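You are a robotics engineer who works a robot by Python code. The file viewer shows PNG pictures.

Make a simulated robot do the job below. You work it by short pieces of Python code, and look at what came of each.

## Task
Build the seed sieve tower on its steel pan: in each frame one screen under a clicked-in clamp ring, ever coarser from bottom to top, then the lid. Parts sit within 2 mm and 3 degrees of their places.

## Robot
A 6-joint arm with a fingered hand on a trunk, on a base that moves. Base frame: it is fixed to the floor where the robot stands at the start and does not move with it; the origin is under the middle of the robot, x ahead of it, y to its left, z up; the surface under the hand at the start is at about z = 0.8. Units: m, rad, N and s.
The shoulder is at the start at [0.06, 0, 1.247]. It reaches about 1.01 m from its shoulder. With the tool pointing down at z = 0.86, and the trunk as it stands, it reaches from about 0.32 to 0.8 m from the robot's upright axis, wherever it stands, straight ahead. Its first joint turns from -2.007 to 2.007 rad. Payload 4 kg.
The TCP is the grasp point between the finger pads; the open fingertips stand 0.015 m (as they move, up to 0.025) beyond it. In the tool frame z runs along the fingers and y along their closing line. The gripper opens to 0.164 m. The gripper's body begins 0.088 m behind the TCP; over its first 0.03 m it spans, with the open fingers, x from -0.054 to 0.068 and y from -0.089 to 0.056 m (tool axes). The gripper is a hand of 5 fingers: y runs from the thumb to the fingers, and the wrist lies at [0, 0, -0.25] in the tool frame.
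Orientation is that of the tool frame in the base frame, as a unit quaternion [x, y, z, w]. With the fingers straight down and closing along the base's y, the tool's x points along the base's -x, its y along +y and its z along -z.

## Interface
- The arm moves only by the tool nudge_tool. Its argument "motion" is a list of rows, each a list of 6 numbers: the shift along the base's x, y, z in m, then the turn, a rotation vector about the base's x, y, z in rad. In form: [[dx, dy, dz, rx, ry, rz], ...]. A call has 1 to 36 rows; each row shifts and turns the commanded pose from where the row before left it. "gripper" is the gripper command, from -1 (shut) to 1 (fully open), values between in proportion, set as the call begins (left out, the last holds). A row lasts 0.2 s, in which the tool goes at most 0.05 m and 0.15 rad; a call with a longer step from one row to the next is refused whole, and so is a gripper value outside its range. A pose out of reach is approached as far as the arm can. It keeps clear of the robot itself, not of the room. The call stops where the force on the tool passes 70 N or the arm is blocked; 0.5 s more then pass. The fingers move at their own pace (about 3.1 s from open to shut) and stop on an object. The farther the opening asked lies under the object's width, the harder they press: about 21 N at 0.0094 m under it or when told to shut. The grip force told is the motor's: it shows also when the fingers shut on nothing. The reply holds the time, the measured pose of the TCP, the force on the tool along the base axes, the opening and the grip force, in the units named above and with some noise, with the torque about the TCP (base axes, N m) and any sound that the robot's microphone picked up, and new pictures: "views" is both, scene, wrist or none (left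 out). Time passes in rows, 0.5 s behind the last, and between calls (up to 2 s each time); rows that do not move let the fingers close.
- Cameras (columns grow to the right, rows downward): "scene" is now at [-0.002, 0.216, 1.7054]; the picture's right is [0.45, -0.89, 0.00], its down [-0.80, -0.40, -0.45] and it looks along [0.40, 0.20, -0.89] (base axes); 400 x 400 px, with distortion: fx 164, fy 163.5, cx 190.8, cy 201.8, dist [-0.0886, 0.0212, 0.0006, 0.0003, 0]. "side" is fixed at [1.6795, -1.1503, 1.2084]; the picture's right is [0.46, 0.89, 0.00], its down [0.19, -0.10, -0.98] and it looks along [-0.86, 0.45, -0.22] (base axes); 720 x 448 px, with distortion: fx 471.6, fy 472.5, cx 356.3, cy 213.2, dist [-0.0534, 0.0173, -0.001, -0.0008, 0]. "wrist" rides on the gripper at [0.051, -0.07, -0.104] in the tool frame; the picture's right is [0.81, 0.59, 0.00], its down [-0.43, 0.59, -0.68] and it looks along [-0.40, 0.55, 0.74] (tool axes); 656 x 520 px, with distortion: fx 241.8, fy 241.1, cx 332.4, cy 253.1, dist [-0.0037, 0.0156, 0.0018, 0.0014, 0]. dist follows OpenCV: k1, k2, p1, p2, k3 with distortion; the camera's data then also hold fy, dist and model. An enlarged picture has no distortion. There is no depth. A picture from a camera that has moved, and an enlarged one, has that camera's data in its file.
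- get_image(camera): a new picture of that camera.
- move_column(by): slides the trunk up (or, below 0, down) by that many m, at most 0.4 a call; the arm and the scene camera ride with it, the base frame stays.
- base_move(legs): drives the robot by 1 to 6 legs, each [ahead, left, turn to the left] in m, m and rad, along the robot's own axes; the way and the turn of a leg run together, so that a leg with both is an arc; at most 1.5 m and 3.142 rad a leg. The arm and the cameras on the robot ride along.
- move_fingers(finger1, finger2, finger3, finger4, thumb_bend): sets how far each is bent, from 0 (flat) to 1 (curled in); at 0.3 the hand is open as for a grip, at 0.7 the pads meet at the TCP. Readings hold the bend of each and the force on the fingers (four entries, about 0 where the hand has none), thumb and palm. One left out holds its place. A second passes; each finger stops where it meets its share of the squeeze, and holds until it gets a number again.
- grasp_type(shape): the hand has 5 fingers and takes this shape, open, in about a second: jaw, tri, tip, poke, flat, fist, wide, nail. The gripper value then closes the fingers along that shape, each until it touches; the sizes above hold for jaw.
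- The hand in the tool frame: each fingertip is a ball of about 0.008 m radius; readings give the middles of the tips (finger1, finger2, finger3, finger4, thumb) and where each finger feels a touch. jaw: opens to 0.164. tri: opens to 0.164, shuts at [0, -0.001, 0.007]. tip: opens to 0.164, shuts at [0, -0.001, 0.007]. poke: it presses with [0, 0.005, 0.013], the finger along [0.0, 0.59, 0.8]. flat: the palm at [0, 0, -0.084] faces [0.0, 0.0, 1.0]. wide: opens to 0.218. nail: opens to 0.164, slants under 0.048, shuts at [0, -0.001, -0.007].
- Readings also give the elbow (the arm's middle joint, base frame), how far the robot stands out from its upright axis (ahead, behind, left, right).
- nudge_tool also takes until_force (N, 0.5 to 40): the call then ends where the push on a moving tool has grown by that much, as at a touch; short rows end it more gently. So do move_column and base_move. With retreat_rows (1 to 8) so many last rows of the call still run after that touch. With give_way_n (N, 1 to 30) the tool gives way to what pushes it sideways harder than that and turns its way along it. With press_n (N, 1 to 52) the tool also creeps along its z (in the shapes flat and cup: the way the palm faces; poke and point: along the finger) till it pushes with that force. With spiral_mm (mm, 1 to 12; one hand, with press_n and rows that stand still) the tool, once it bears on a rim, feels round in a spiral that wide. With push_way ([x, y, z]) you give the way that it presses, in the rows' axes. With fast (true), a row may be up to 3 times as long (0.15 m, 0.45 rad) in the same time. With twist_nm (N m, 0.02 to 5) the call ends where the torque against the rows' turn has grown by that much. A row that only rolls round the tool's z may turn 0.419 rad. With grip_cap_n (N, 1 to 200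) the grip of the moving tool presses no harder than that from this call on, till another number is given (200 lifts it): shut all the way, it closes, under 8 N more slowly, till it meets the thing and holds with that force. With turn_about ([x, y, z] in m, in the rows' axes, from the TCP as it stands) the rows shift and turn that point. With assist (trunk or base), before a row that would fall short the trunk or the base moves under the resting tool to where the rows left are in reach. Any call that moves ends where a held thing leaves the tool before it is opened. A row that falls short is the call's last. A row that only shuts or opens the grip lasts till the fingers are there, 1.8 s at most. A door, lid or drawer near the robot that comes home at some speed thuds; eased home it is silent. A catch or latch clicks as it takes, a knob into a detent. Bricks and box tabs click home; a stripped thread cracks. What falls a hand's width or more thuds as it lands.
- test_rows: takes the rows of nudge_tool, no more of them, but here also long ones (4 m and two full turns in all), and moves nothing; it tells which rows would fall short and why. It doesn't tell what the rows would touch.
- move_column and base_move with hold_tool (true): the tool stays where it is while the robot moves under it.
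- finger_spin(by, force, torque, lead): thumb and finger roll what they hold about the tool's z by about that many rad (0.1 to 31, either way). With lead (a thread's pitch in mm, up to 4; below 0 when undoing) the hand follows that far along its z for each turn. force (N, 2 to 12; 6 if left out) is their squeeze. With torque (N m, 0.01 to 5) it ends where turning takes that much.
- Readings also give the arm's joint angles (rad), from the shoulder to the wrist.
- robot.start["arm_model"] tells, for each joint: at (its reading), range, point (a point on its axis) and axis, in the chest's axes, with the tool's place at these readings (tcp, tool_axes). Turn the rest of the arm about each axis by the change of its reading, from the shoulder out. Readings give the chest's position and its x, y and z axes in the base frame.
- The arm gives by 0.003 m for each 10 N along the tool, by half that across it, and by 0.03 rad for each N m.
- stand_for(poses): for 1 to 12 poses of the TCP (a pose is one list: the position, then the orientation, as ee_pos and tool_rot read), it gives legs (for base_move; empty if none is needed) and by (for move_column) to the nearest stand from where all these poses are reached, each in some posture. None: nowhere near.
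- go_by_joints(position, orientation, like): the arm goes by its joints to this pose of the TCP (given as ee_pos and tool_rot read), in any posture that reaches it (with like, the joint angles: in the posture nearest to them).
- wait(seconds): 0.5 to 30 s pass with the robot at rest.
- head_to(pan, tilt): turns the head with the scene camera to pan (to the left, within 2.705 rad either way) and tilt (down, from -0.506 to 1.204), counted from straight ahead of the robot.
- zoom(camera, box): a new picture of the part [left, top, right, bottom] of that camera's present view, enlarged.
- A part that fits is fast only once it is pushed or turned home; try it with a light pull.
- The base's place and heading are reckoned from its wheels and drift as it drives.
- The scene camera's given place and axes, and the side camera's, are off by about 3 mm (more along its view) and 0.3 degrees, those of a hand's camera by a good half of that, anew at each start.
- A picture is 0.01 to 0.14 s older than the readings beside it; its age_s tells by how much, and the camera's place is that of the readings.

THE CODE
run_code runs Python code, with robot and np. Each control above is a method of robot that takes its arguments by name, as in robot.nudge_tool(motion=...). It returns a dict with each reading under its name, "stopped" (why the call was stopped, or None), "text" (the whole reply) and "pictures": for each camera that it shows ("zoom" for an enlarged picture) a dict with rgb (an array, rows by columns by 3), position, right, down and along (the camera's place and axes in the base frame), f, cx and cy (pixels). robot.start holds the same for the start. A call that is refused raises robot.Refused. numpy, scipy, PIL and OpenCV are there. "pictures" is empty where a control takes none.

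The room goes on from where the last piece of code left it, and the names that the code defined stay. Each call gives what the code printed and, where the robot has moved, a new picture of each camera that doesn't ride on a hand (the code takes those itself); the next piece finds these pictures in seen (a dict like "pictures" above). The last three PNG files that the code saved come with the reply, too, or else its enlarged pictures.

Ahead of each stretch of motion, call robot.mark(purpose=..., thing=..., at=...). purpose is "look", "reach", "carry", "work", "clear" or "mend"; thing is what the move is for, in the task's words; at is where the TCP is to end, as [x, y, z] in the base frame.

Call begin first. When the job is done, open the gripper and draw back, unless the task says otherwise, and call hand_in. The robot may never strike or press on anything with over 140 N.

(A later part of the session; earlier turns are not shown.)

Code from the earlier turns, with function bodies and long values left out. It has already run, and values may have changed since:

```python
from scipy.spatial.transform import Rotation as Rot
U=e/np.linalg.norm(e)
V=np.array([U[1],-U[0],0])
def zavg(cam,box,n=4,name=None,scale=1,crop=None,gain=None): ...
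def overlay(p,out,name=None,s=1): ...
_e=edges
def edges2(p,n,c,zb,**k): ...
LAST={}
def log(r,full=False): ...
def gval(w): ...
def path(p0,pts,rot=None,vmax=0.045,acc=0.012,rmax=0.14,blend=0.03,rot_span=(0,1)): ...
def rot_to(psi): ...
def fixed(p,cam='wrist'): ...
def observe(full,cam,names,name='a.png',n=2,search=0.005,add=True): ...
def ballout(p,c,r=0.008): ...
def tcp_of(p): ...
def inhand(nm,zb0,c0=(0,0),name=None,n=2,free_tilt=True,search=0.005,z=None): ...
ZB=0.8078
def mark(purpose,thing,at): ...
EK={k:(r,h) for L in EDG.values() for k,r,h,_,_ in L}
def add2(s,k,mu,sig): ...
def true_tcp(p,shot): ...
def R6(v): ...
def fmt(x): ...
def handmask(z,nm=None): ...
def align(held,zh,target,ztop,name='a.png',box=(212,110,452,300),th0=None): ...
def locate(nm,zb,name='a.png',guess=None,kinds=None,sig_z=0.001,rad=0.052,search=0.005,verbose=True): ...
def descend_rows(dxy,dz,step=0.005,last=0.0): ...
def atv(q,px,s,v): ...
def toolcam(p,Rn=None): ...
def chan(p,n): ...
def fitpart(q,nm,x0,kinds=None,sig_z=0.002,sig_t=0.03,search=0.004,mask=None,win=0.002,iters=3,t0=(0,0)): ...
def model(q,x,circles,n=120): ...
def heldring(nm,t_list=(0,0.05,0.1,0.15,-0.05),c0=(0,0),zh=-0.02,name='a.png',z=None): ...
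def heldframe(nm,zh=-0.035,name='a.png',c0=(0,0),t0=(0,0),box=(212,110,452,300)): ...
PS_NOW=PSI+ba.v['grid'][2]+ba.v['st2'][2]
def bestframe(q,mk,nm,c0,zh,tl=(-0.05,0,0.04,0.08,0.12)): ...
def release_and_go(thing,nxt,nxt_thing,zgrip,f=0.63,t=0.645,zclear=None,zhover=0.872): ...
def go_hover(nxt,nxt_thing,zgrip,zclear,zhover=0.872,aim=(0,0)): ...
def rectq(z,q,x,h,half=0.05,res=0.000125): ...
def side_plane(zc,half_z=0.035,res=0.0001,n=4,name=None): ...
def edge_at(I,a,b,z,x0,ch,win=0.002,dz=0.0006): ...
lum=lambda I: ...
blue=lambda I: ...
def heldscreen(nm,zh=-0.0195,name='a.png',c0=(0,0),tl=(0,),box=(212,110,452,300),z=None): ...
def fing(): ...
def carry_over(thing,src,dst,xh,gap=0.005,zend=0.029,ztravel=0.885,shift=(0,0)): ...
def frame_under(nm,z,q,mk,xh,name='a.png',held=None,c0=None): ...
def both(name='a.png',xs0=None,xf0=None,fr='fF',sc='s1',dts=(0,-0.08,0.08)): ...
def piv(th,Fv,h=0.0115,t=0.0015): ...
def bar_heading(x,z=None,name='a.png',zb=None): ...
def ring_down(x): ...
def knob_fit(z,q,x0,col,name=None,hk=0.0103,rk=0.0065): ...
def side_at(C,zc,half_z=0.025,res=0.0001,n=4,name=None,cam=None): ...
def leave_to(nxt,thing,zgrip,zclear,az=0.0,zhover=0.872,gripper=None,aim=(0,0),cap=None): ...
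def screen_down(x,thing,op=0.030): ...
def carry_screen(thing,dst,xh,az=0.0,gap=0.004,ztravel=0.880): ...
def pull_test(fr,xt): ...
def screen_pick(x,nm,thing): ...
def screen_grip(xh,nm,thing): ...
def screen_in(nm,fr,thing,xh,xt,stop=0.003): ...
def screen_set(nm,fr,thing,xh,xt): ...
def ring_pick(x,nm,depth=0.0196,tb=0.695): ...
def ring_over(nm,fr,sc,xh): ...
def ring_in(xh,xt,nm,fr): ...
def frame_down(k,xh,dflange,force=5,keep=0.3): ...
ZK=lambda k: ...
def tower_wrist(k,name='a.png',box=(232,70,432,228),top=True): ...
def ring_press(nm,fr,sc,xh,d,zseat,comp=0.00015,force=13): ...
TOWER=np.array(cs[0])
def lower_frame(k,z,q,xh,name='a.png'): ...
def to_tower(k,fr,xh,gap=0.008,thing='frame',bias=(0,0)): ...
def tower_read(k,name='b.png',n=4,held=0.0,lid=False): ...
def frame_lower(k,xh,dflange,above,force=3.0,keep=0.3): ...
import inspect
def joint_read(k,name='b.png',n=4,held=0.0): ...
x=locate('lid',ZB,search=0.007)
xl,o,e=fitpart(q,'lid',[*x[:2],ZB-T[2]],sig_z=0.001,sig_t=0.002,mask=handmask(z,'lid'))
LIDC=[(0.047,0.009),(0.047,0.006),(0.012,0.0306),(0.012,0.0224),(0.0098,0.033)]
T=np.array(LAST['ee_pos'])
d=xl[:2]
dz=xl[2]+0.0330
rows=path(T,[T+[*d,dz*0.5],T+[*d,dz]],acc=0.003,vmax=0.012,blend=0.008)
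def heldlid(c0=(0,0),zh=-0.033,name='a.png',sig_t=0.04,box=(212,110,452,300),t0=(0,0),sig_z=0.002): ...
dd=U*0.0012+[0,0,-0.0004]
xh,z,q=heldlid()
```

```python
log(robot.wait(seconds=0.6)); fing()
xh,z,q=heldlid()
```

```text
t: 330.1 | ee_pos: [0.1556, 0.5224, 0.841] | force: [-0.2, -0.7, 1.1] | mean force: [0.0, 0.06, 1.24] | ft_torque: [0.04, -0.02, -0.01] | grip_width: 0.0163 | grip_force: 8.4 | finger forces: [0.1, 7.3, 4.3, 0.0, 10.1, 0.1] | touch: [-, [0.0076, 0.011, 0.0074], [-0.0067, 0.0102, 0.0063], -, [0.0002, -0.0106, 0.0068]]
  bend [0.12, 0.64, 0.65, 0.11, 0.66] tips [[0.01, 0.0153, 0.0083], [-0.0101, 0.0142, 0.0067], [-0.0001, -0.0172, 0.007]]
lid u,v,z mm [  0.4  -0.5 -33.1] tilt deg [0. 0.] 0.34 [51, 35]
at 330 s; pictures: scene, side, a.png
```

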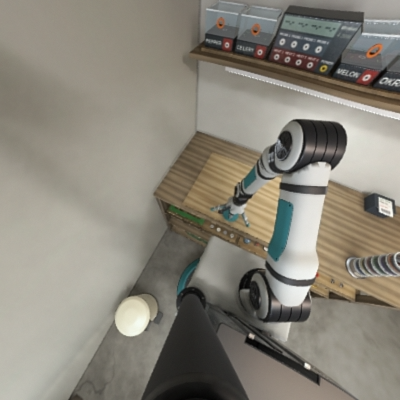

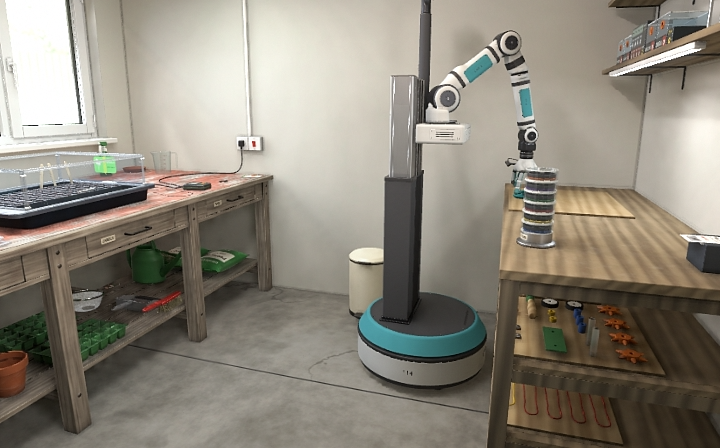

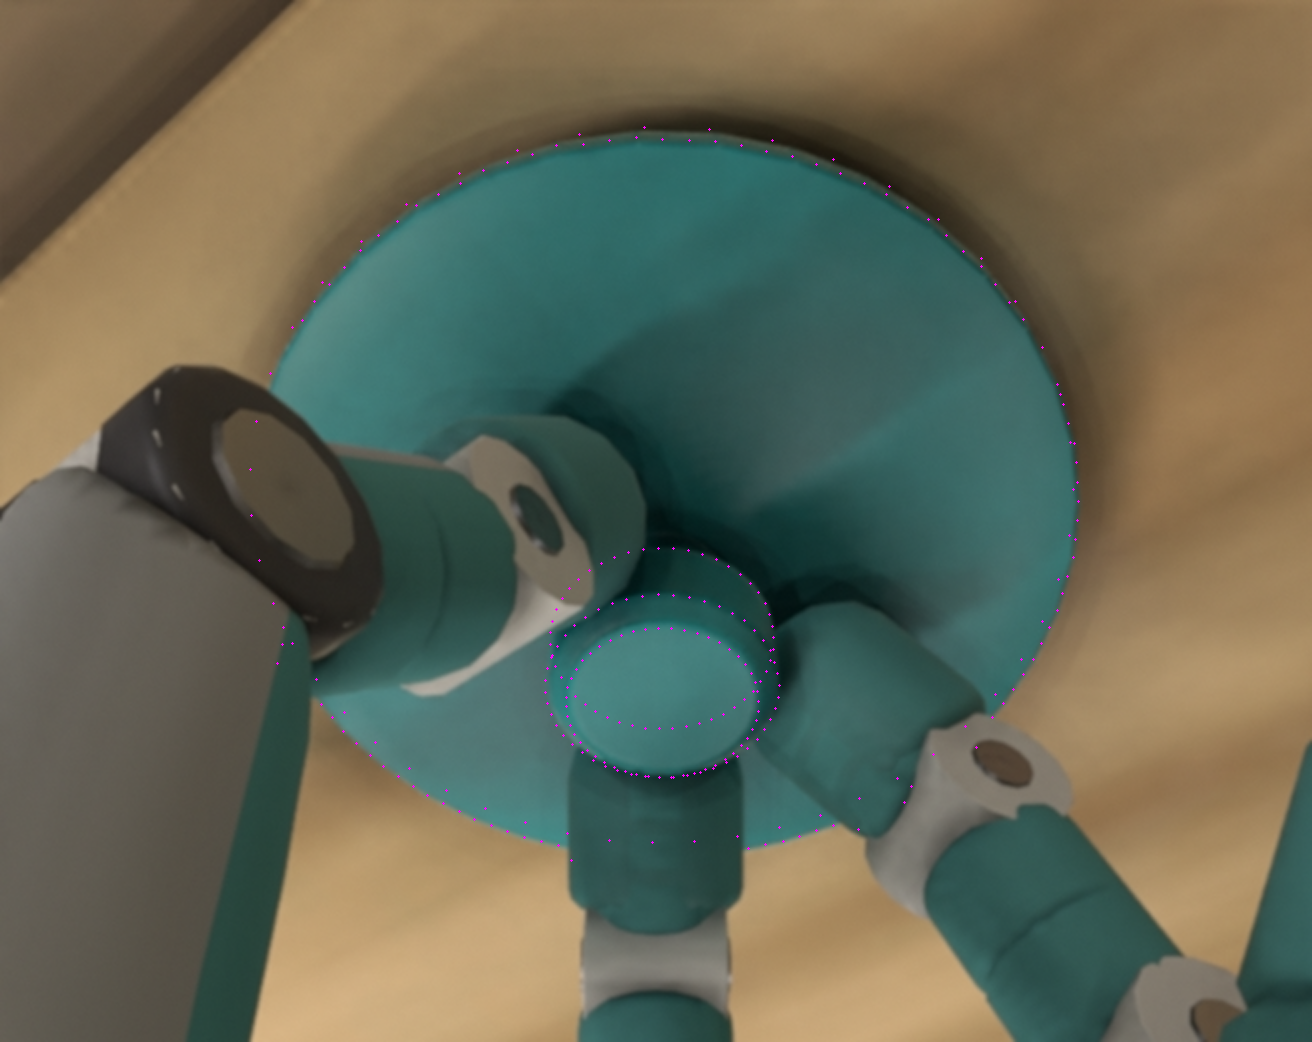

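```python
now=np.array(LAST['ee_pos']); rot=rot_to(PS_NOW); p=xh[:3]
c=np.array(TOWER)-p[:2]+(U*0.0003)[:2]; zend=ZK(7)-p[2]; zh=zend+0.006+0.008; zt=zh+0.02; far=c-now[:2]; dv=far/np.linalg.norm(far)
mark('carry','lid',[*c,zend])
pts=[[*now[:2],0.895],[*(c-dv*0.20),zt],[*c,zt],[*c,zh]]
rows=path(now,pts,rot=rot,acc=0.006,vmax=0.048,blend=0.02)
t=robot.test_rows(motion=rows)['text'].split('\n')[0]; print(len(rows),t,np.round(rot,4)); assert t.startswith('every')
log(robot.nudge_tool(motion=rows)); fing(); print(LAST['stopped'])
xh,z,q=heldlid(c0=xh[:2],zh=xh[2],name=None)
I,a,b,e=side_plane(1.04,0.035,name='b.png',n=4)
cs=tower_wrist(6,box=(212,50,452,240))
T=np.array(LAST['ee_pos']); lat=(0.81*U+0.59*V)[:2]
for j,c_ in enumerate(cs): print(j,np.round(1000*np.array([(c_-T[:2])@U[:2],(c_-T[:2])@V[:2],(c_-T[:2])@lat]),2))
fl=xh[:3]+Rot.from_rotvec([xh[3],xh[4],0]).apply([0,0,0.0075]); print('lid',np.round(1000*np.array([fl[:2]@U[:2],fl[:2]@V[:2],fl[:2]@lat]),2))
```

```text
25 every row is in reach [ 0.0008  0.0018 -0.0001]
t: 335.6 | ee_pos: [0.7012, 0.0057, 1.0683] | force: [-0.7, -0.3, -0.6] | ft_torque: [-0.06, -0.01, 0.02] | grip_width: 0.0152 | grip_force: 8.7 | finger forces: [0.0, 7.0, 4.8, 0.0, 10.1, 0.1] | touch: [-, [0.0071, 0.0111, 0.0074], [-0.0067, 0.0097, 0.0067], -, [0.0001, -0.0111, 0.0067]] | joints allow a turn about the tool's z of: [4.014, -1.92]
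  bend [0.2, 0.64, 0.65, 0.17, 0.67] tips [[0.011, 0.0148, 0.0077], [-0.0101, 0.0142, 0.0067], [0.0, -0.0162, 0.0069]]
None
lid u,v,z mm [ -1.   -0.1 -33.2] tilt deg [-0.6 -3.9] 0.49 [55, 34]
flange 1 [0. 0.] lateral 0.0 lat dir uv [0.85 0.53] 49 3.46
rim 1 [ 1.07 -2.02] lateral -0.16 lat dir uv [0.85 0.53] 51 3.6
rim 2 [-1.61 -2.38] lateral -2.66 lat dir uv [0.83 0.55] 53 0.48
rim 3 [-1.53 -2.33] lateral -2.57 lat dir uv [0.83 0.55] 53 0.47
rim 4 [-1.77 -2.13] lateral -2.65 lat dir uv [0.83 0.55] 56 0.94
rim 5 [-1.41 -2.38] lateral -2.49 lat dir uv [0.83 0.55] 56 0.5
rim 6 [-1.44 -2.05] lateral -2.33 lat dir uv [0.83 0.55] 52 0.49
0 [4.37 2.47 4.99]
1 [5.44 0.45 4.67]
2 [2.76 0.09 2.29]
3 [2.83 0.14 2.38]
4 [2.6  0.34 2.3 ]
5 [2.96 0.09 2.45]
6 [2.92 0.42 2.61]
lid [-0.51 -0.17 -0.51]
at 336 s; pictures: scene, side, b.png, a.png
```

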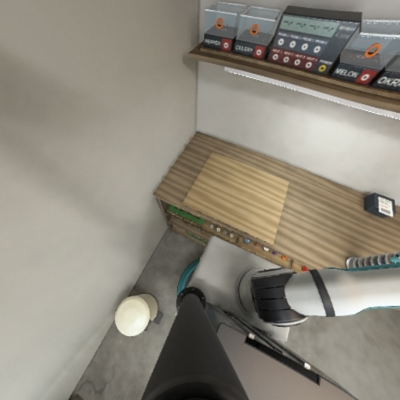

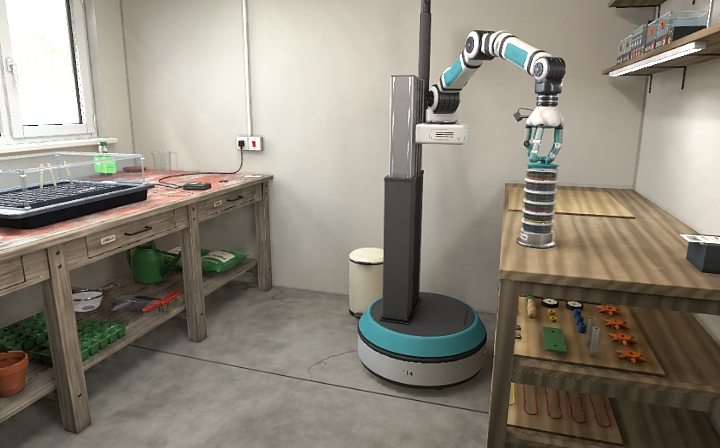

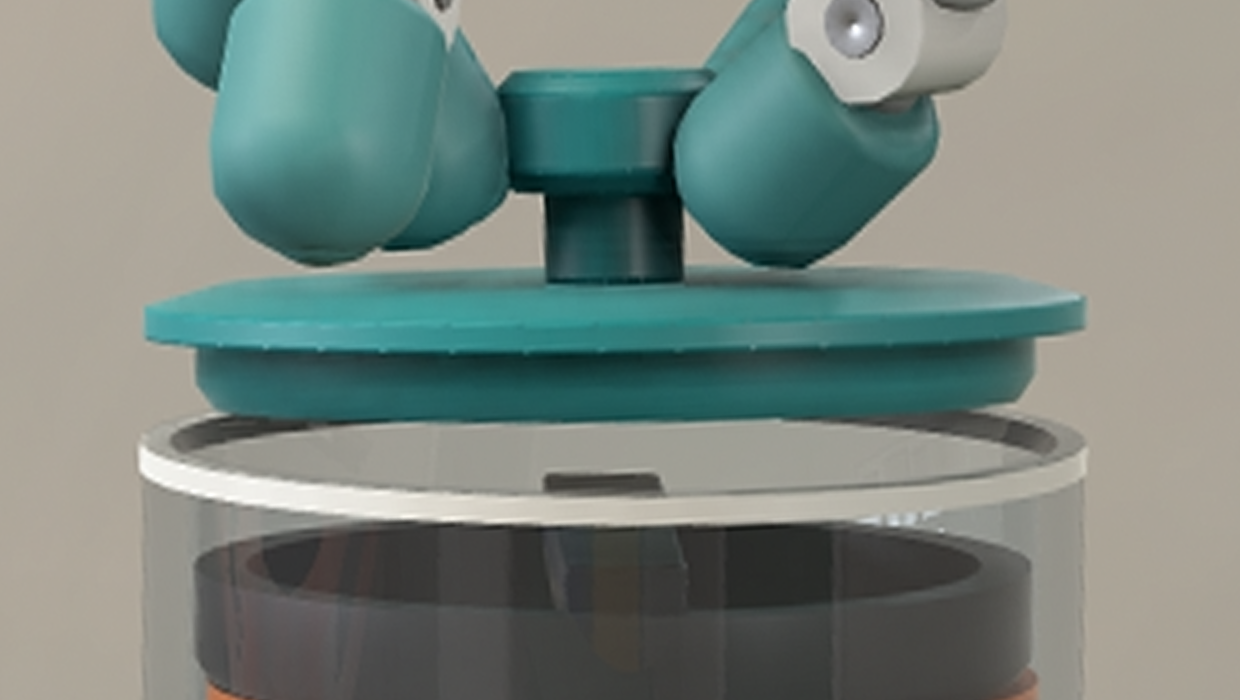

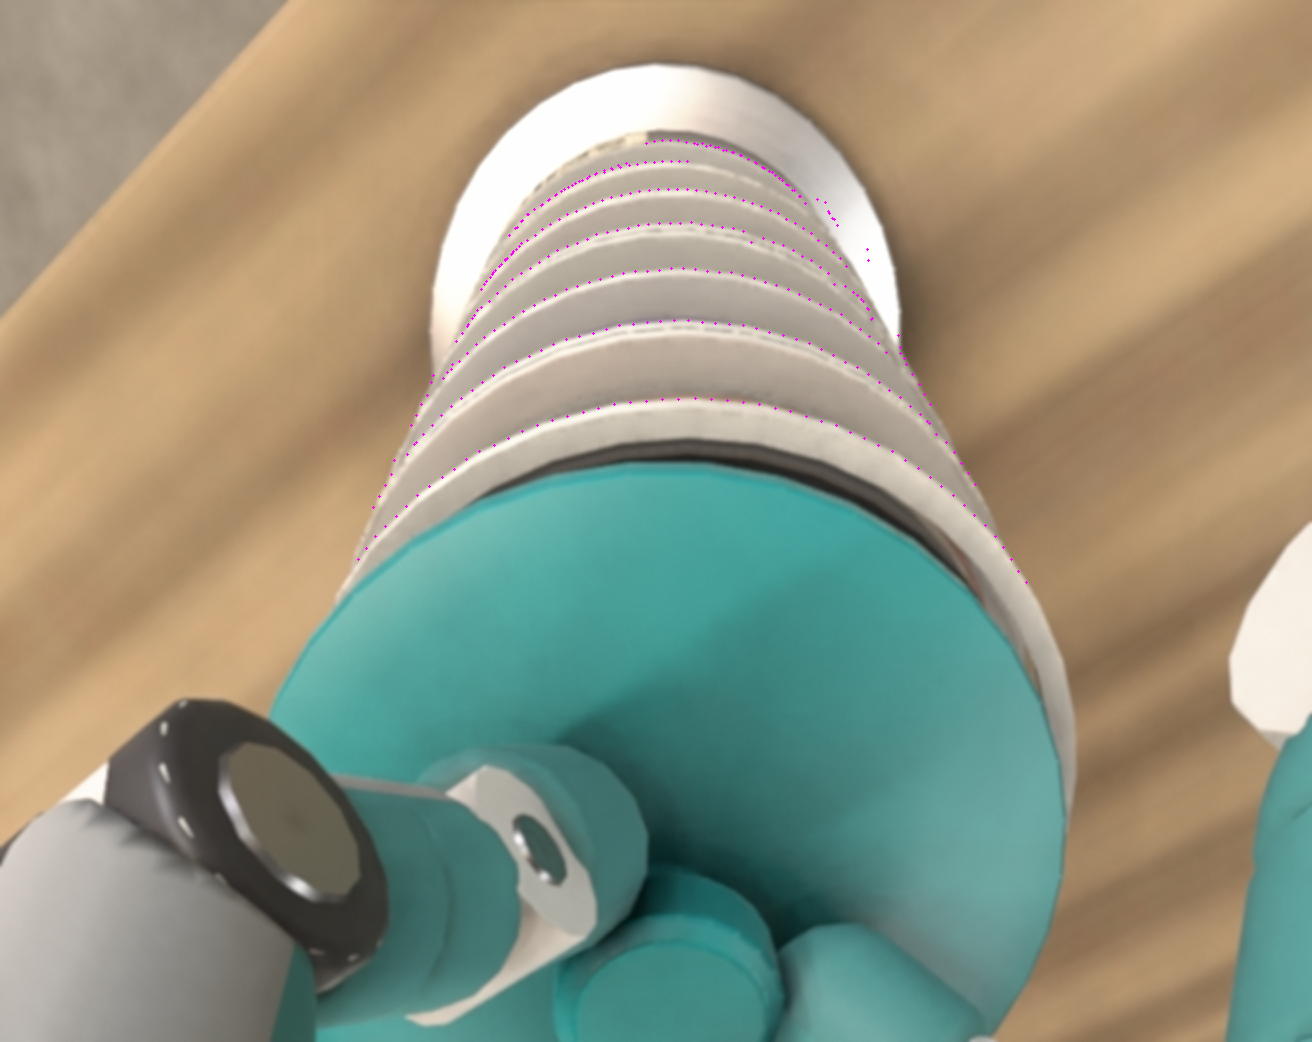

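```python
T=np.array(LAST['ee_pos'])
rv=np.radians(3.7)*V+np.radians(0.6)*U
fl=xh[:3]+Rot.from_rotvec([xh[3],xh[4],0]).apply([0,0,0.006]); fl2=Rot.from_rotvec(rv).apply(fl)
d=(U*0.0026-V*0.0002)[:2]+(fl-fl2)[:2]
gap=(458-16-335)/10000   # rim top to the lid's underside, side picture
dz=-gap-(fl2-fl)[2]; print(np.round(1000*np.array([d@U[:2],d@V[:2],dz,(1.028-fl[2]-T[2])]),1))
dz=min(dz,1.028-fl2[2]-T[2]+0.001)
mark('carry','lid',T+[*d,dz])
rows=[[float(v) for v in np.r_[d*0.6,-0.001,rv*0.6]],[float(v) for v in np.r_[d*0.4,-0.002,rv*0.4]]]
rem=dz+0.003+0.0022; n=int(np.ceil(-rem/0.004)); rows+=[R6([0,0,rem/n])]*n
log(robot.nudge_tool(motion=rows,until_force=3)); fing(); print(LAST['stopped'],T[2]+dz)
xh,z,q=heldlid(c0=xh[:2],zh=xh[2],name=None,t0=xh[3:])
I,a,b,e=side_plane(1.03,0.035,name='b.png',n=4)
cs=tower_wrist(6,box=(212,50,452,240))
```

```text
[  0.8   0.1 -10.7 -13.1]
t: 336.9 | ee_pos: [0.6991, 0.0071, 1.0576] | force: [-0.1, 0.4, -0.6] | ft_torque: [-0.01, 0.0, 0.0] | grip_width: 0.0152 | grip_force: 8.5 | finger forces: [0.0, 6.9, 4.9, 0.1, 10.0, 0.1] | touch: [-, [0.007, 0.011, 0.0077], [-0.007, 0.0099, 0.007], -, [0.0001, -0.0103, 0.0072]] | joints allow a turn about the tool's z of: [4.014, -1.92]
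  bend [0.2, 0.64, 0.65, 0.17, 0.66] tips [[0.011, 0.0148, 0.0077], [-0.0101, 0.0142, 0.0067], [0.0, -0.0162, 0.0069]]
None 1.056162008379896
lid u,v,z mm [  1.1  -0.5 -33.3] tilt deg [ 0.3 -0.8] 0.49 [57, 33]
flange 1 [0. 0.] lateral 0.0 lat dir uv [0.85 0.53] 54 1.04
rim 1 [1.37 1.43] lateral 1.91 lat dir uv [0.86 0.51] 56 1.48
rim 2 [ 3.21 -1.82] lateral 1.82 lat dir uv [0.86 0.51] 52 0.45
rim 3 [ 3.4  -1.77] lateral 2.01 lat dir uv [0.86 0.51] 52 0.47
rim 4 [ 3.24 -1.71] lateral 1.9 lat dir uv [0.86 0.51] 54 0.53
rim 5 [ 3.62 -1.89] lateral 2.14 lat dir uv [0.86 0.51] 54 0.46
rim 6 [ 3.8  -1.67] lateral 2.43 lat dir uv [0.86 0.51] 33 0.07
at 337 s; pictures: scene, side, b.png, a.png
```

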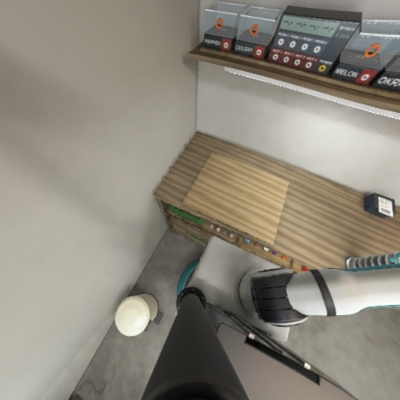

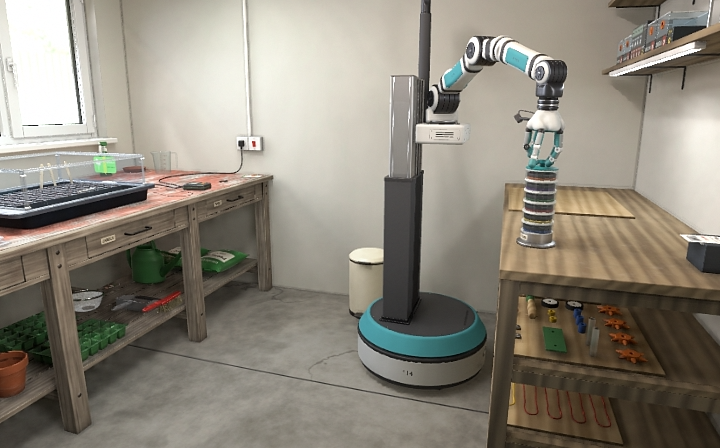

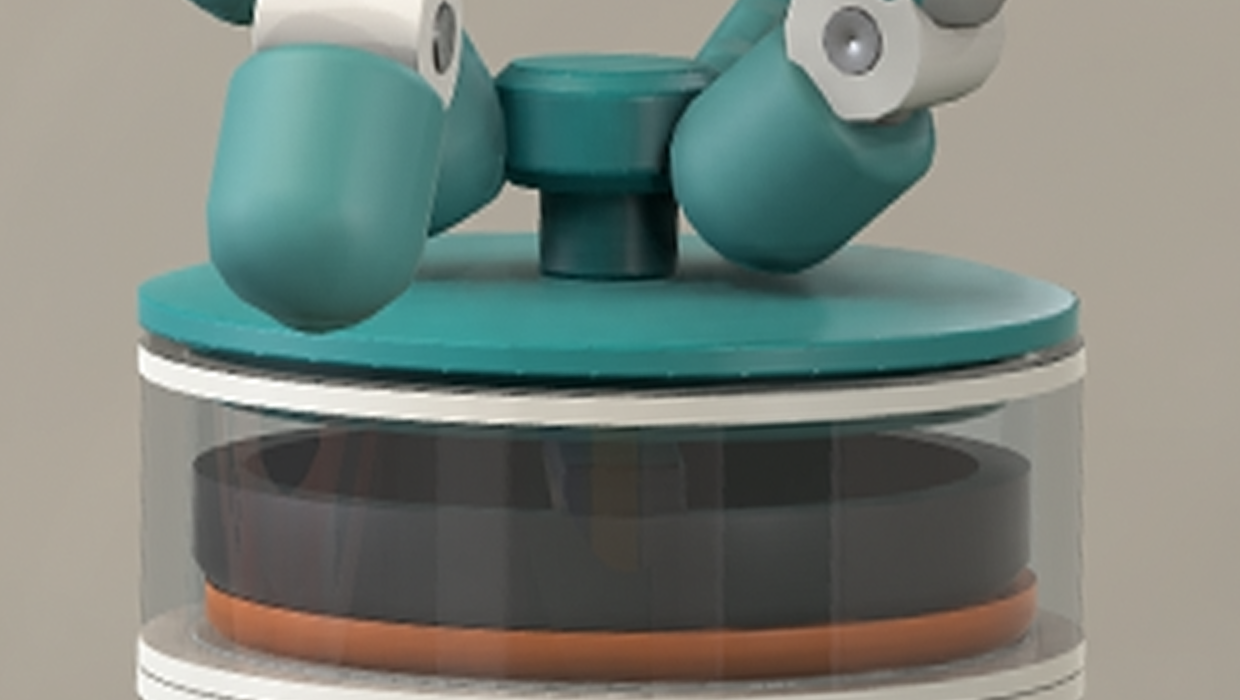

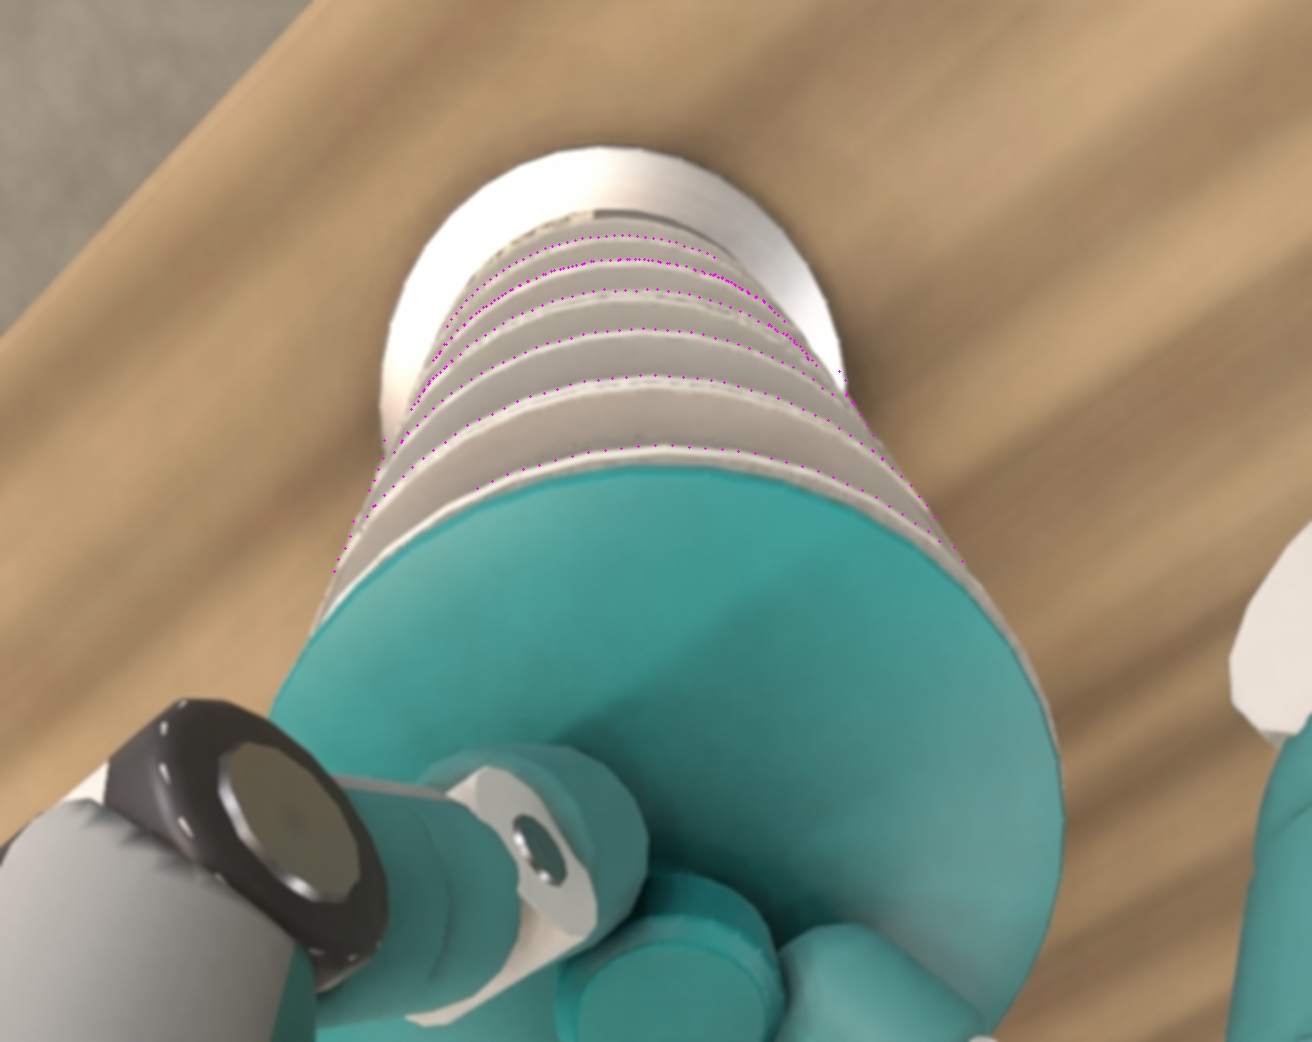

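```python
T=np.array(LAST['ee_pos']); lat=(0.81*U+0.59*V)[:2]
fl=xh[:3]+Rot.from_rotvec([xh[3],xh[4],0]).apply([0,0,0.0075])
print('rim6',np.round(1000*np.array([(cs[6]-T[:2])@U[:2],(cs[6]-T[:2])@V[:2],(cs[6]-T[:2])@lat]),2),'lid',np.round(1000*np.array([fl[:2]@U[:2],fl[:2]@V[:2],fl[:2]@lat]),2))
rad=np.r_[T[:2]-np.array([-0.0274,0.1001]),0]; rad/=np.linalg.norm(rad)
mark('work','lid',T+[0,0,-0.0018])
rows=[R6([0,0,-0.0008]),R6([0,0,-0.0008])]+[R6(-rad*0.0003+[0,0,-0.001])]*4+[R6([0,0,0])]*2
log(robot.nudge_tool(motion=rows,until_force=11)); fing()
I,a,b=tower_read(6,name=None,lid=True)
I,a,b,e=side_plane(1.03,0.035,name='b.png',n=4)
```

```text
rim6 [2.02 0.32 1.82] lid [ 1.18 -0.41  0.72]
t: 339.0 | ee_pos: [0.7006, 0.0061, 1.0561] | force: [0.2, 1.1, 6.2] | mean force: [0.49, 1.17, 5.22] | ft_torque: [0.09, -0.02, -0.01] | grip_width: 0.0159 | grip_force: 11.6 | finger forces: [0.0, 10.8, 7.6, 0.1, 13.7, 0.0] | touch: [-, [0.007, 0.0114, 0.0078], [-0.0061, 0.0103, 0.0066], -, [0.0, -0.0105, 0.007]] | joints allow a turn about the tool's z of: [4.014, -1.92]
  bend [0.2, 0.65, 0.66, 0.17, 0.66] tips [[0.011, 0.0148, 0.0077], [-0.0104, 0.0141, 0.0059], [0.0, -0.0162, 0.0069]]
pan at -0.95 width 94.2
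level 1 frame -0.40 (w 84.0)  screen +0.55 (w 83.5)  screen in frame +0.95
level 2 frame +0.05 (w 83.7)  screen +0.20 (w 83.4)  screen in frame +0.15
level 3 frame +0.20 (w 83.8)  screen +1.55 (w 83.3)  screen in frame +1.35
level 4 frame +0.40 (w 83.8)  screen +1.55 (w 83.3)  screen in frame +1.15
level 5 frame +0.30 (w 84.2)  screen -1.35 (w 83.3)  screen in frame -1.65
level 6 frame -0.05 (w 83.5)  screen +0.80 (w 83.2)  screen in frame +0.85
at 339 s; pictures: scene, side, b.png
```

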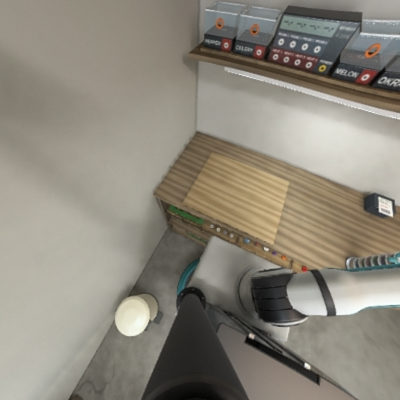

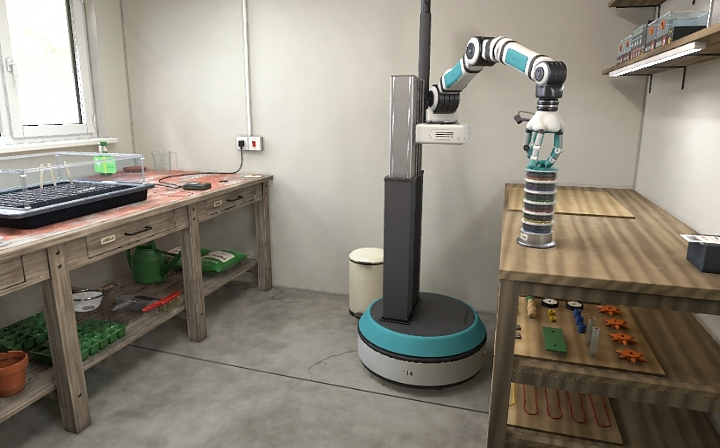

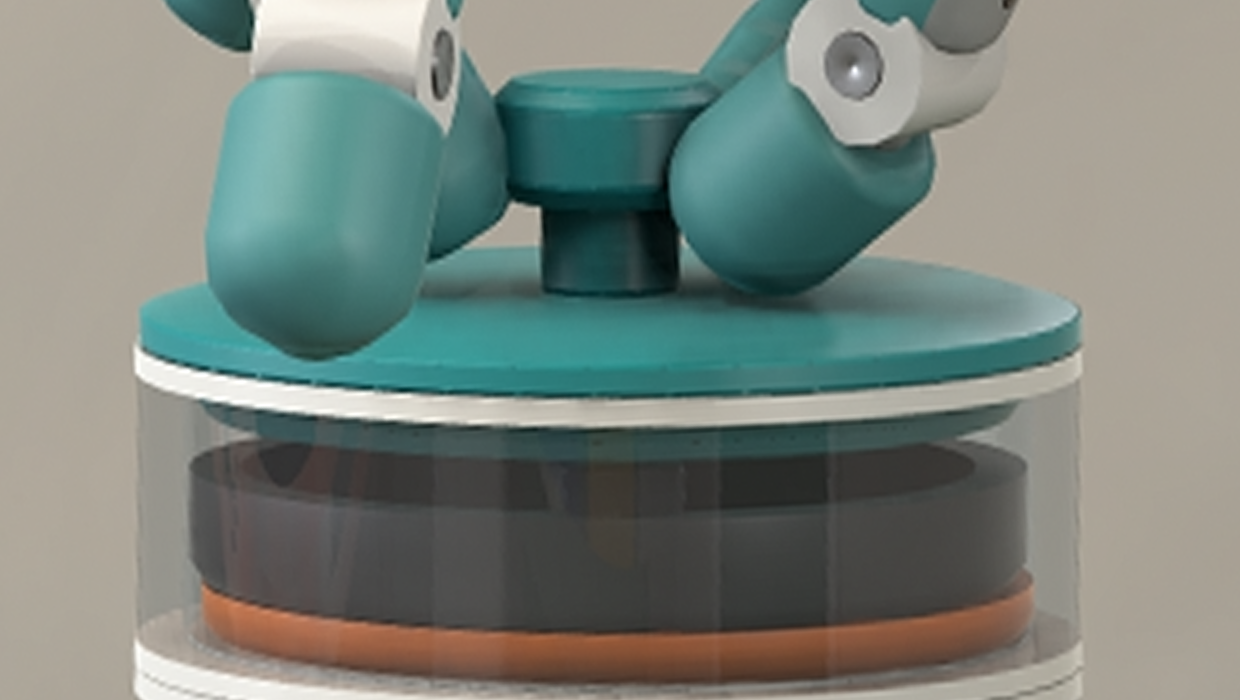

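```python
tan=np.array([-rad[1],rad[0],0])
rows=[R6(-rad*0.00022+tan*0.0001+[0,0,-0.001])]*4+[R6([0,0,0])]*2
log(robot.nudge_tool(motion=rows,until_force=9)); fing()
I,a,b=tower_read(6,name=None,lid=True)
I,a,b,e=side_plane(1.03,0.035,name='b.png',n=4)
```

```text
t: 340.7 | ee_pos: [0.6982, 0.0062, 1.0561] | force: [2.2, -0.2, 10.7] | mean force: [1.9, 0.71, 10.88] | ft_torque: [0.01, -0.02, -0.01] | grip_width: 0.0171 | grip_force: 12.0 | finger forces: [0.0, 10.8, 9.0, 0.0, 13.3, 0.1] | touch: [-, [0.007, 0.0114, 0.0067], [-0.0072, 0.0096, 0.0066], -, [0.0, -0.011, 0.0071]] | joints allow a turn about the tool's z of: [4.014, -1.92]
  bend [0.2, 0.65, 0.66, 0.17, 0.66] tips [[0.0095, 0.0151, 0.0066], [-0.0104, 0.0141, 0.0059], [0.0, -0.0162, 0.0069]]
pan at -0.95 width 94.2
level 1 frame -0.45 (w 83.9)  screen +0.50 (w 83.4)  screen in frame +0.95
level 2 frame +0.05 (w 83.7)  screen +0.20 (w 83.4)  screen in frame +0.15
level 3 frame +0.20 (w 83.8)  screen +1.50 (w 83.4)  screen in frame +1.30
level 4 frame +0.35 (w 83.7)  screen +1.60 (w 83.4)  screen in frame +1.25
level 5 frame +0.20 (w 84.2)  screen -1.45 (w 83.3)  screen in frame -1.65
level 6 frame -0.35 (w 83.9)  screen +0.65 (w 83.1)  screen in frame +1.00
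at 341 s; pictures: scene, side, b.png
```

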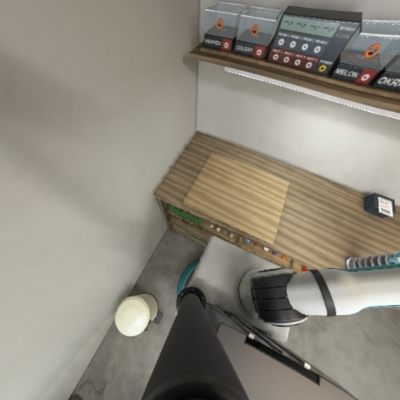

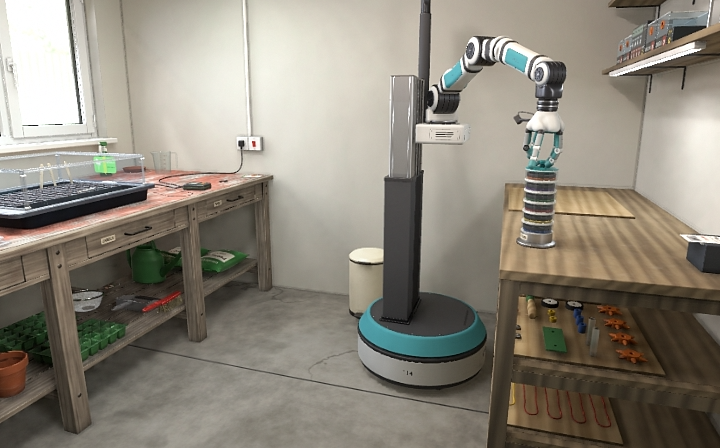

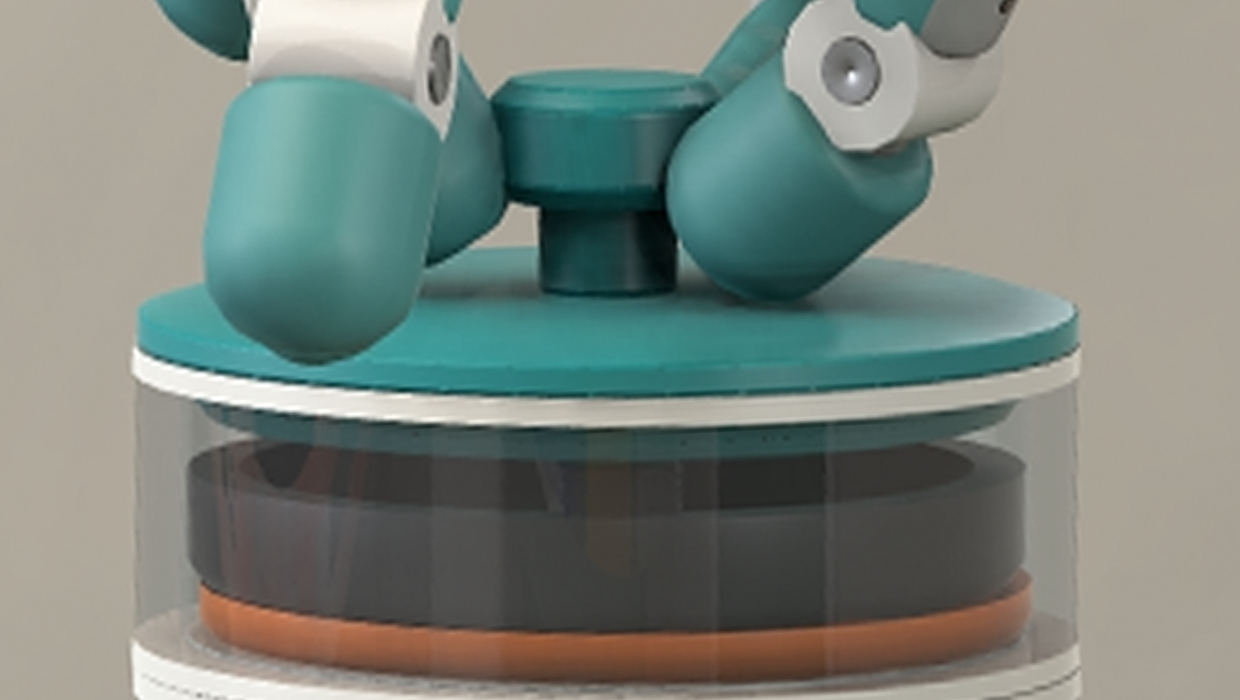

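```python
T=np.array(LAST['ee_pos'])
mark('clear','lid',T+[0,0,0.0005])
rows=[R6(rad*0.0009-tan*0.0001+[0,0,-0.0+0.0021]),R6(rad*0.0007-tan*0.0001+[0,0,0.0021]),R6(rad*0.0005+[0,0,0.0021]),R6([0,0,0]),R6([0,0,0])]
log(robot.nudge_tool(motion=rows)); fing()
I,a,b=tower_read(6,name=None,lid=True)
I,a,b,e=side_plane(1.03,0.035,name='b.png',n=4)
```

```text
t: 342.2 | ee_pos: [0.6996, 0.0056, 1.0545] | force: [-0.3, -0.1, 0.6] | mean force: [-0.41, 0.24, 1.3] | ft_torque: [0.04, -0.01, 0.02] | grip_width: 0.0164 | grip_force: 8.6 | finger forces: [0.0, 8.1, 5.4, 0.0, 9.9, 0.0] | touch: [-, [0.0073, 0.0111, 0.0068], [-0.0073, 0.01, 0.0071], -, [0.0007, -0.0112, 0.0069]] | joints allow a turn about the tool's z of: [4.014, -1.92]
  bend [0.2, 0.65, 0.65, 0.17, 0.66] tips [[0.0095, 0.0151, 0.0066], [-0.0112, 0.0138, 0.0064], [0.0, -0.0162, 0.0069]]
pan at -0.95 width 94.2
level 1 frame -0.45 (w 83.9)  screen +0.50 (w 83.4)  screen in frame +0.95
level 2 frame +0.05 (w 83.7)  screen +0.20 (w 83.4)  screen in frame +0.15
level 3 frame +0.20 (w 83.8)  screen +1.50 (w 83.4)  screen in frame +1.30
level 4 frame +0.30 (w 83.8)  screen +1.55 (w 83.3)  screen in frame +1.25
level 5 frame +0.30 (w 84.2)  screen -1.40 (w 83.4)  screen in frame -1.70
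level 6 frame -0.30 (w 83.8)  screen +0.70 (w 83.2)  screen in frame +1.00
at 342 s; pictures: scene, side, b.png
```

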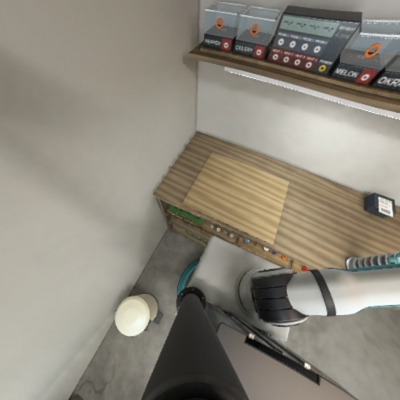

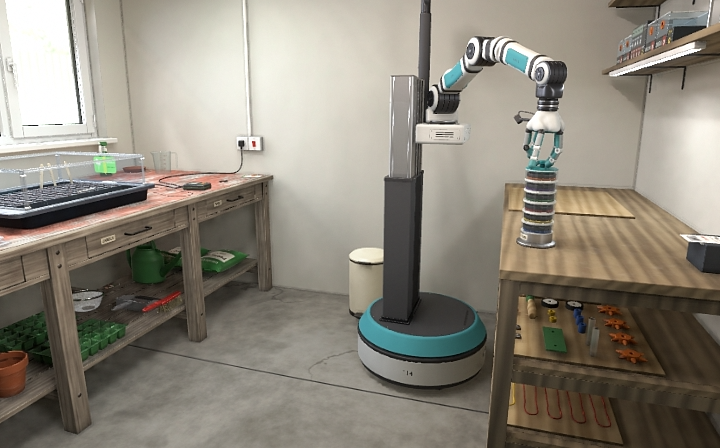

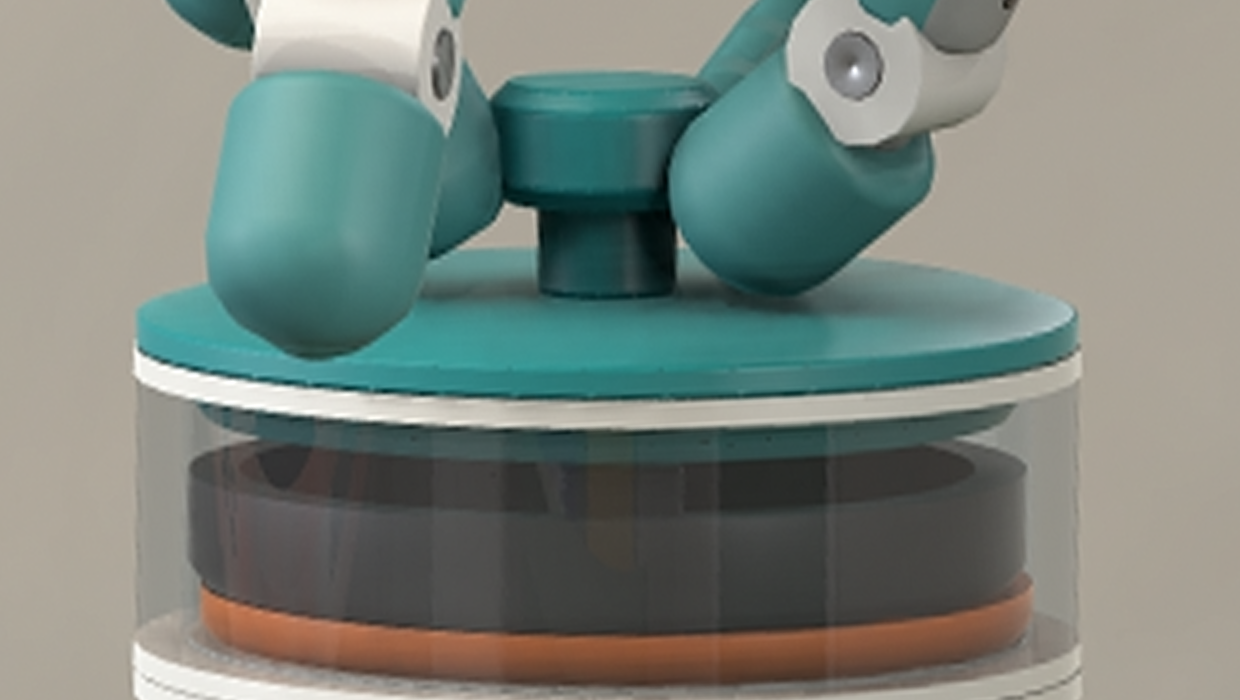

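```python
T=np.array(LAST['ee_pos'])
back=np.r_[T[:2]-rad[:2]*0.13,1.16]
mark('clear','lid',back)
log(robot.nudge_tool(motion=[R6([0,0,0])]*2,gripper=gval(0.044))); fing()
I,a,b=tower_read(6,name=None,lid=True)
I,a,b,e=side_plane(1.03,0.035,name='b.png',n=4)
xh,z,q=heldlid(c0=(0.001*U)[:2],zh=-0.033,name=None)
cs=tower_wrist(6,box=(212,50,452,240))
T=np.array(LAST['ee_pos'])
for j,c_ in enumerate(cs): print(j,np.round(1000*np.array([(c_-T[:2])@U[:2],(c_-T[:2])@V[:2],(c_-T[:2])@lat]),2))
fl=xh[:3]+Rot.from_rotvec([xh[3],xh[4],0]).apply([0,0,0.0075]); print('lid',np.round(1000*np.array([fl[:2]@U[:2],fl[:2]@V[:2],fl[:2]@lat]),2))
```

```text
t: 344.8 | ee_pos: [0.697, 0.007, 1.0547] | force: [0.3, 0.2, -0.3] | mean force: [0.0, 0.09, 0.37] | ft_torque: [-0.01, -0.04, 0.01] | grip_width: 0.0442 | grip_force: 0.0 | finger forces: [0.1, 0.0, 0.0, 0.0, 0.0, 0.1] | joints allow a turn about the tool's z of: [4.014, -1.92]
  bend [0.0, 0.59, 0.59, 0.0, 0.59] tips [[0.0176, 0.0243, 0.0071], [-0.0178, 0.0258, 0.0075], [0.0, -0.0292, 0.0059]]
pan at -0.95 width 94.2
level 1 frame -0.45 (w 83.9)  screen +0.45 (w 83.3)  screen in frame +0.90
level 2 frame +0.05 (w 83.7)  screen +0.20 (w 83.4)  screen in frame +0.15
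level 3 frame +0.20 (w 83.8)  screen +1.55 (w 83.3)  screen in frame +1.35
level 4 frame +0.30 (w 83.8)  screen +1.55 (w 83.3)  screen in frame +1.25
level 5 frame +0.25 (w 84.3)  screen -1.45 (w 83.3)  screen in frame -1.70
level 6 frame -0.20 (w 83.6)  screen +0.70 (w 83.2)  screen in frame +0.90
lid u,v,z mm [ -0.8  -0.2 -32.1] tilt deg [-0.1 -0.5] 0.57 [60, 33]
flange 1 [0. 0.] lateral 0.0 lat dir uv [0.87 0.5 ] 46 3.64
rim 1 [-3.1   1.25] lateral -1.99 lat dir uv [0.85 0.52] 56 1.6
rim 2 [-0.82 -1.88] lateral -1.67 lat dir uv [0.86 0.52] 53 0.47
rim 3 [-0.66 -1.8 ] lateral -1.49 lat dir uv [0.86 0.51] 51 0.46
rim 4 [-1.12 -1.87] lateral -1.93 lat dir uv [0.85 0.52] 54 0.63
rim 5 [-0.88 -2.11] lateral -1.85 lat dir uv [0.86 0.52] 54 0.47
rim 6 [-1.27 -2.05] lateral -2.15 lat dir uv [0.85 0.52] 36 0.06
0 [1.63 2.31 2.68]
1 [-1.47  3.56  0.91]
2 [0.81 0.43 0.91]
3 [0.97 0.51 1.09]
4 [0.52 0.43 0.67]
5 [0.75 0.19 0.72]
6 [0.36 0.26 0.45]
lid [-0.75 -0.19 -0.72]
at 345 s; pictures: scene, side, b.png, a.png
```

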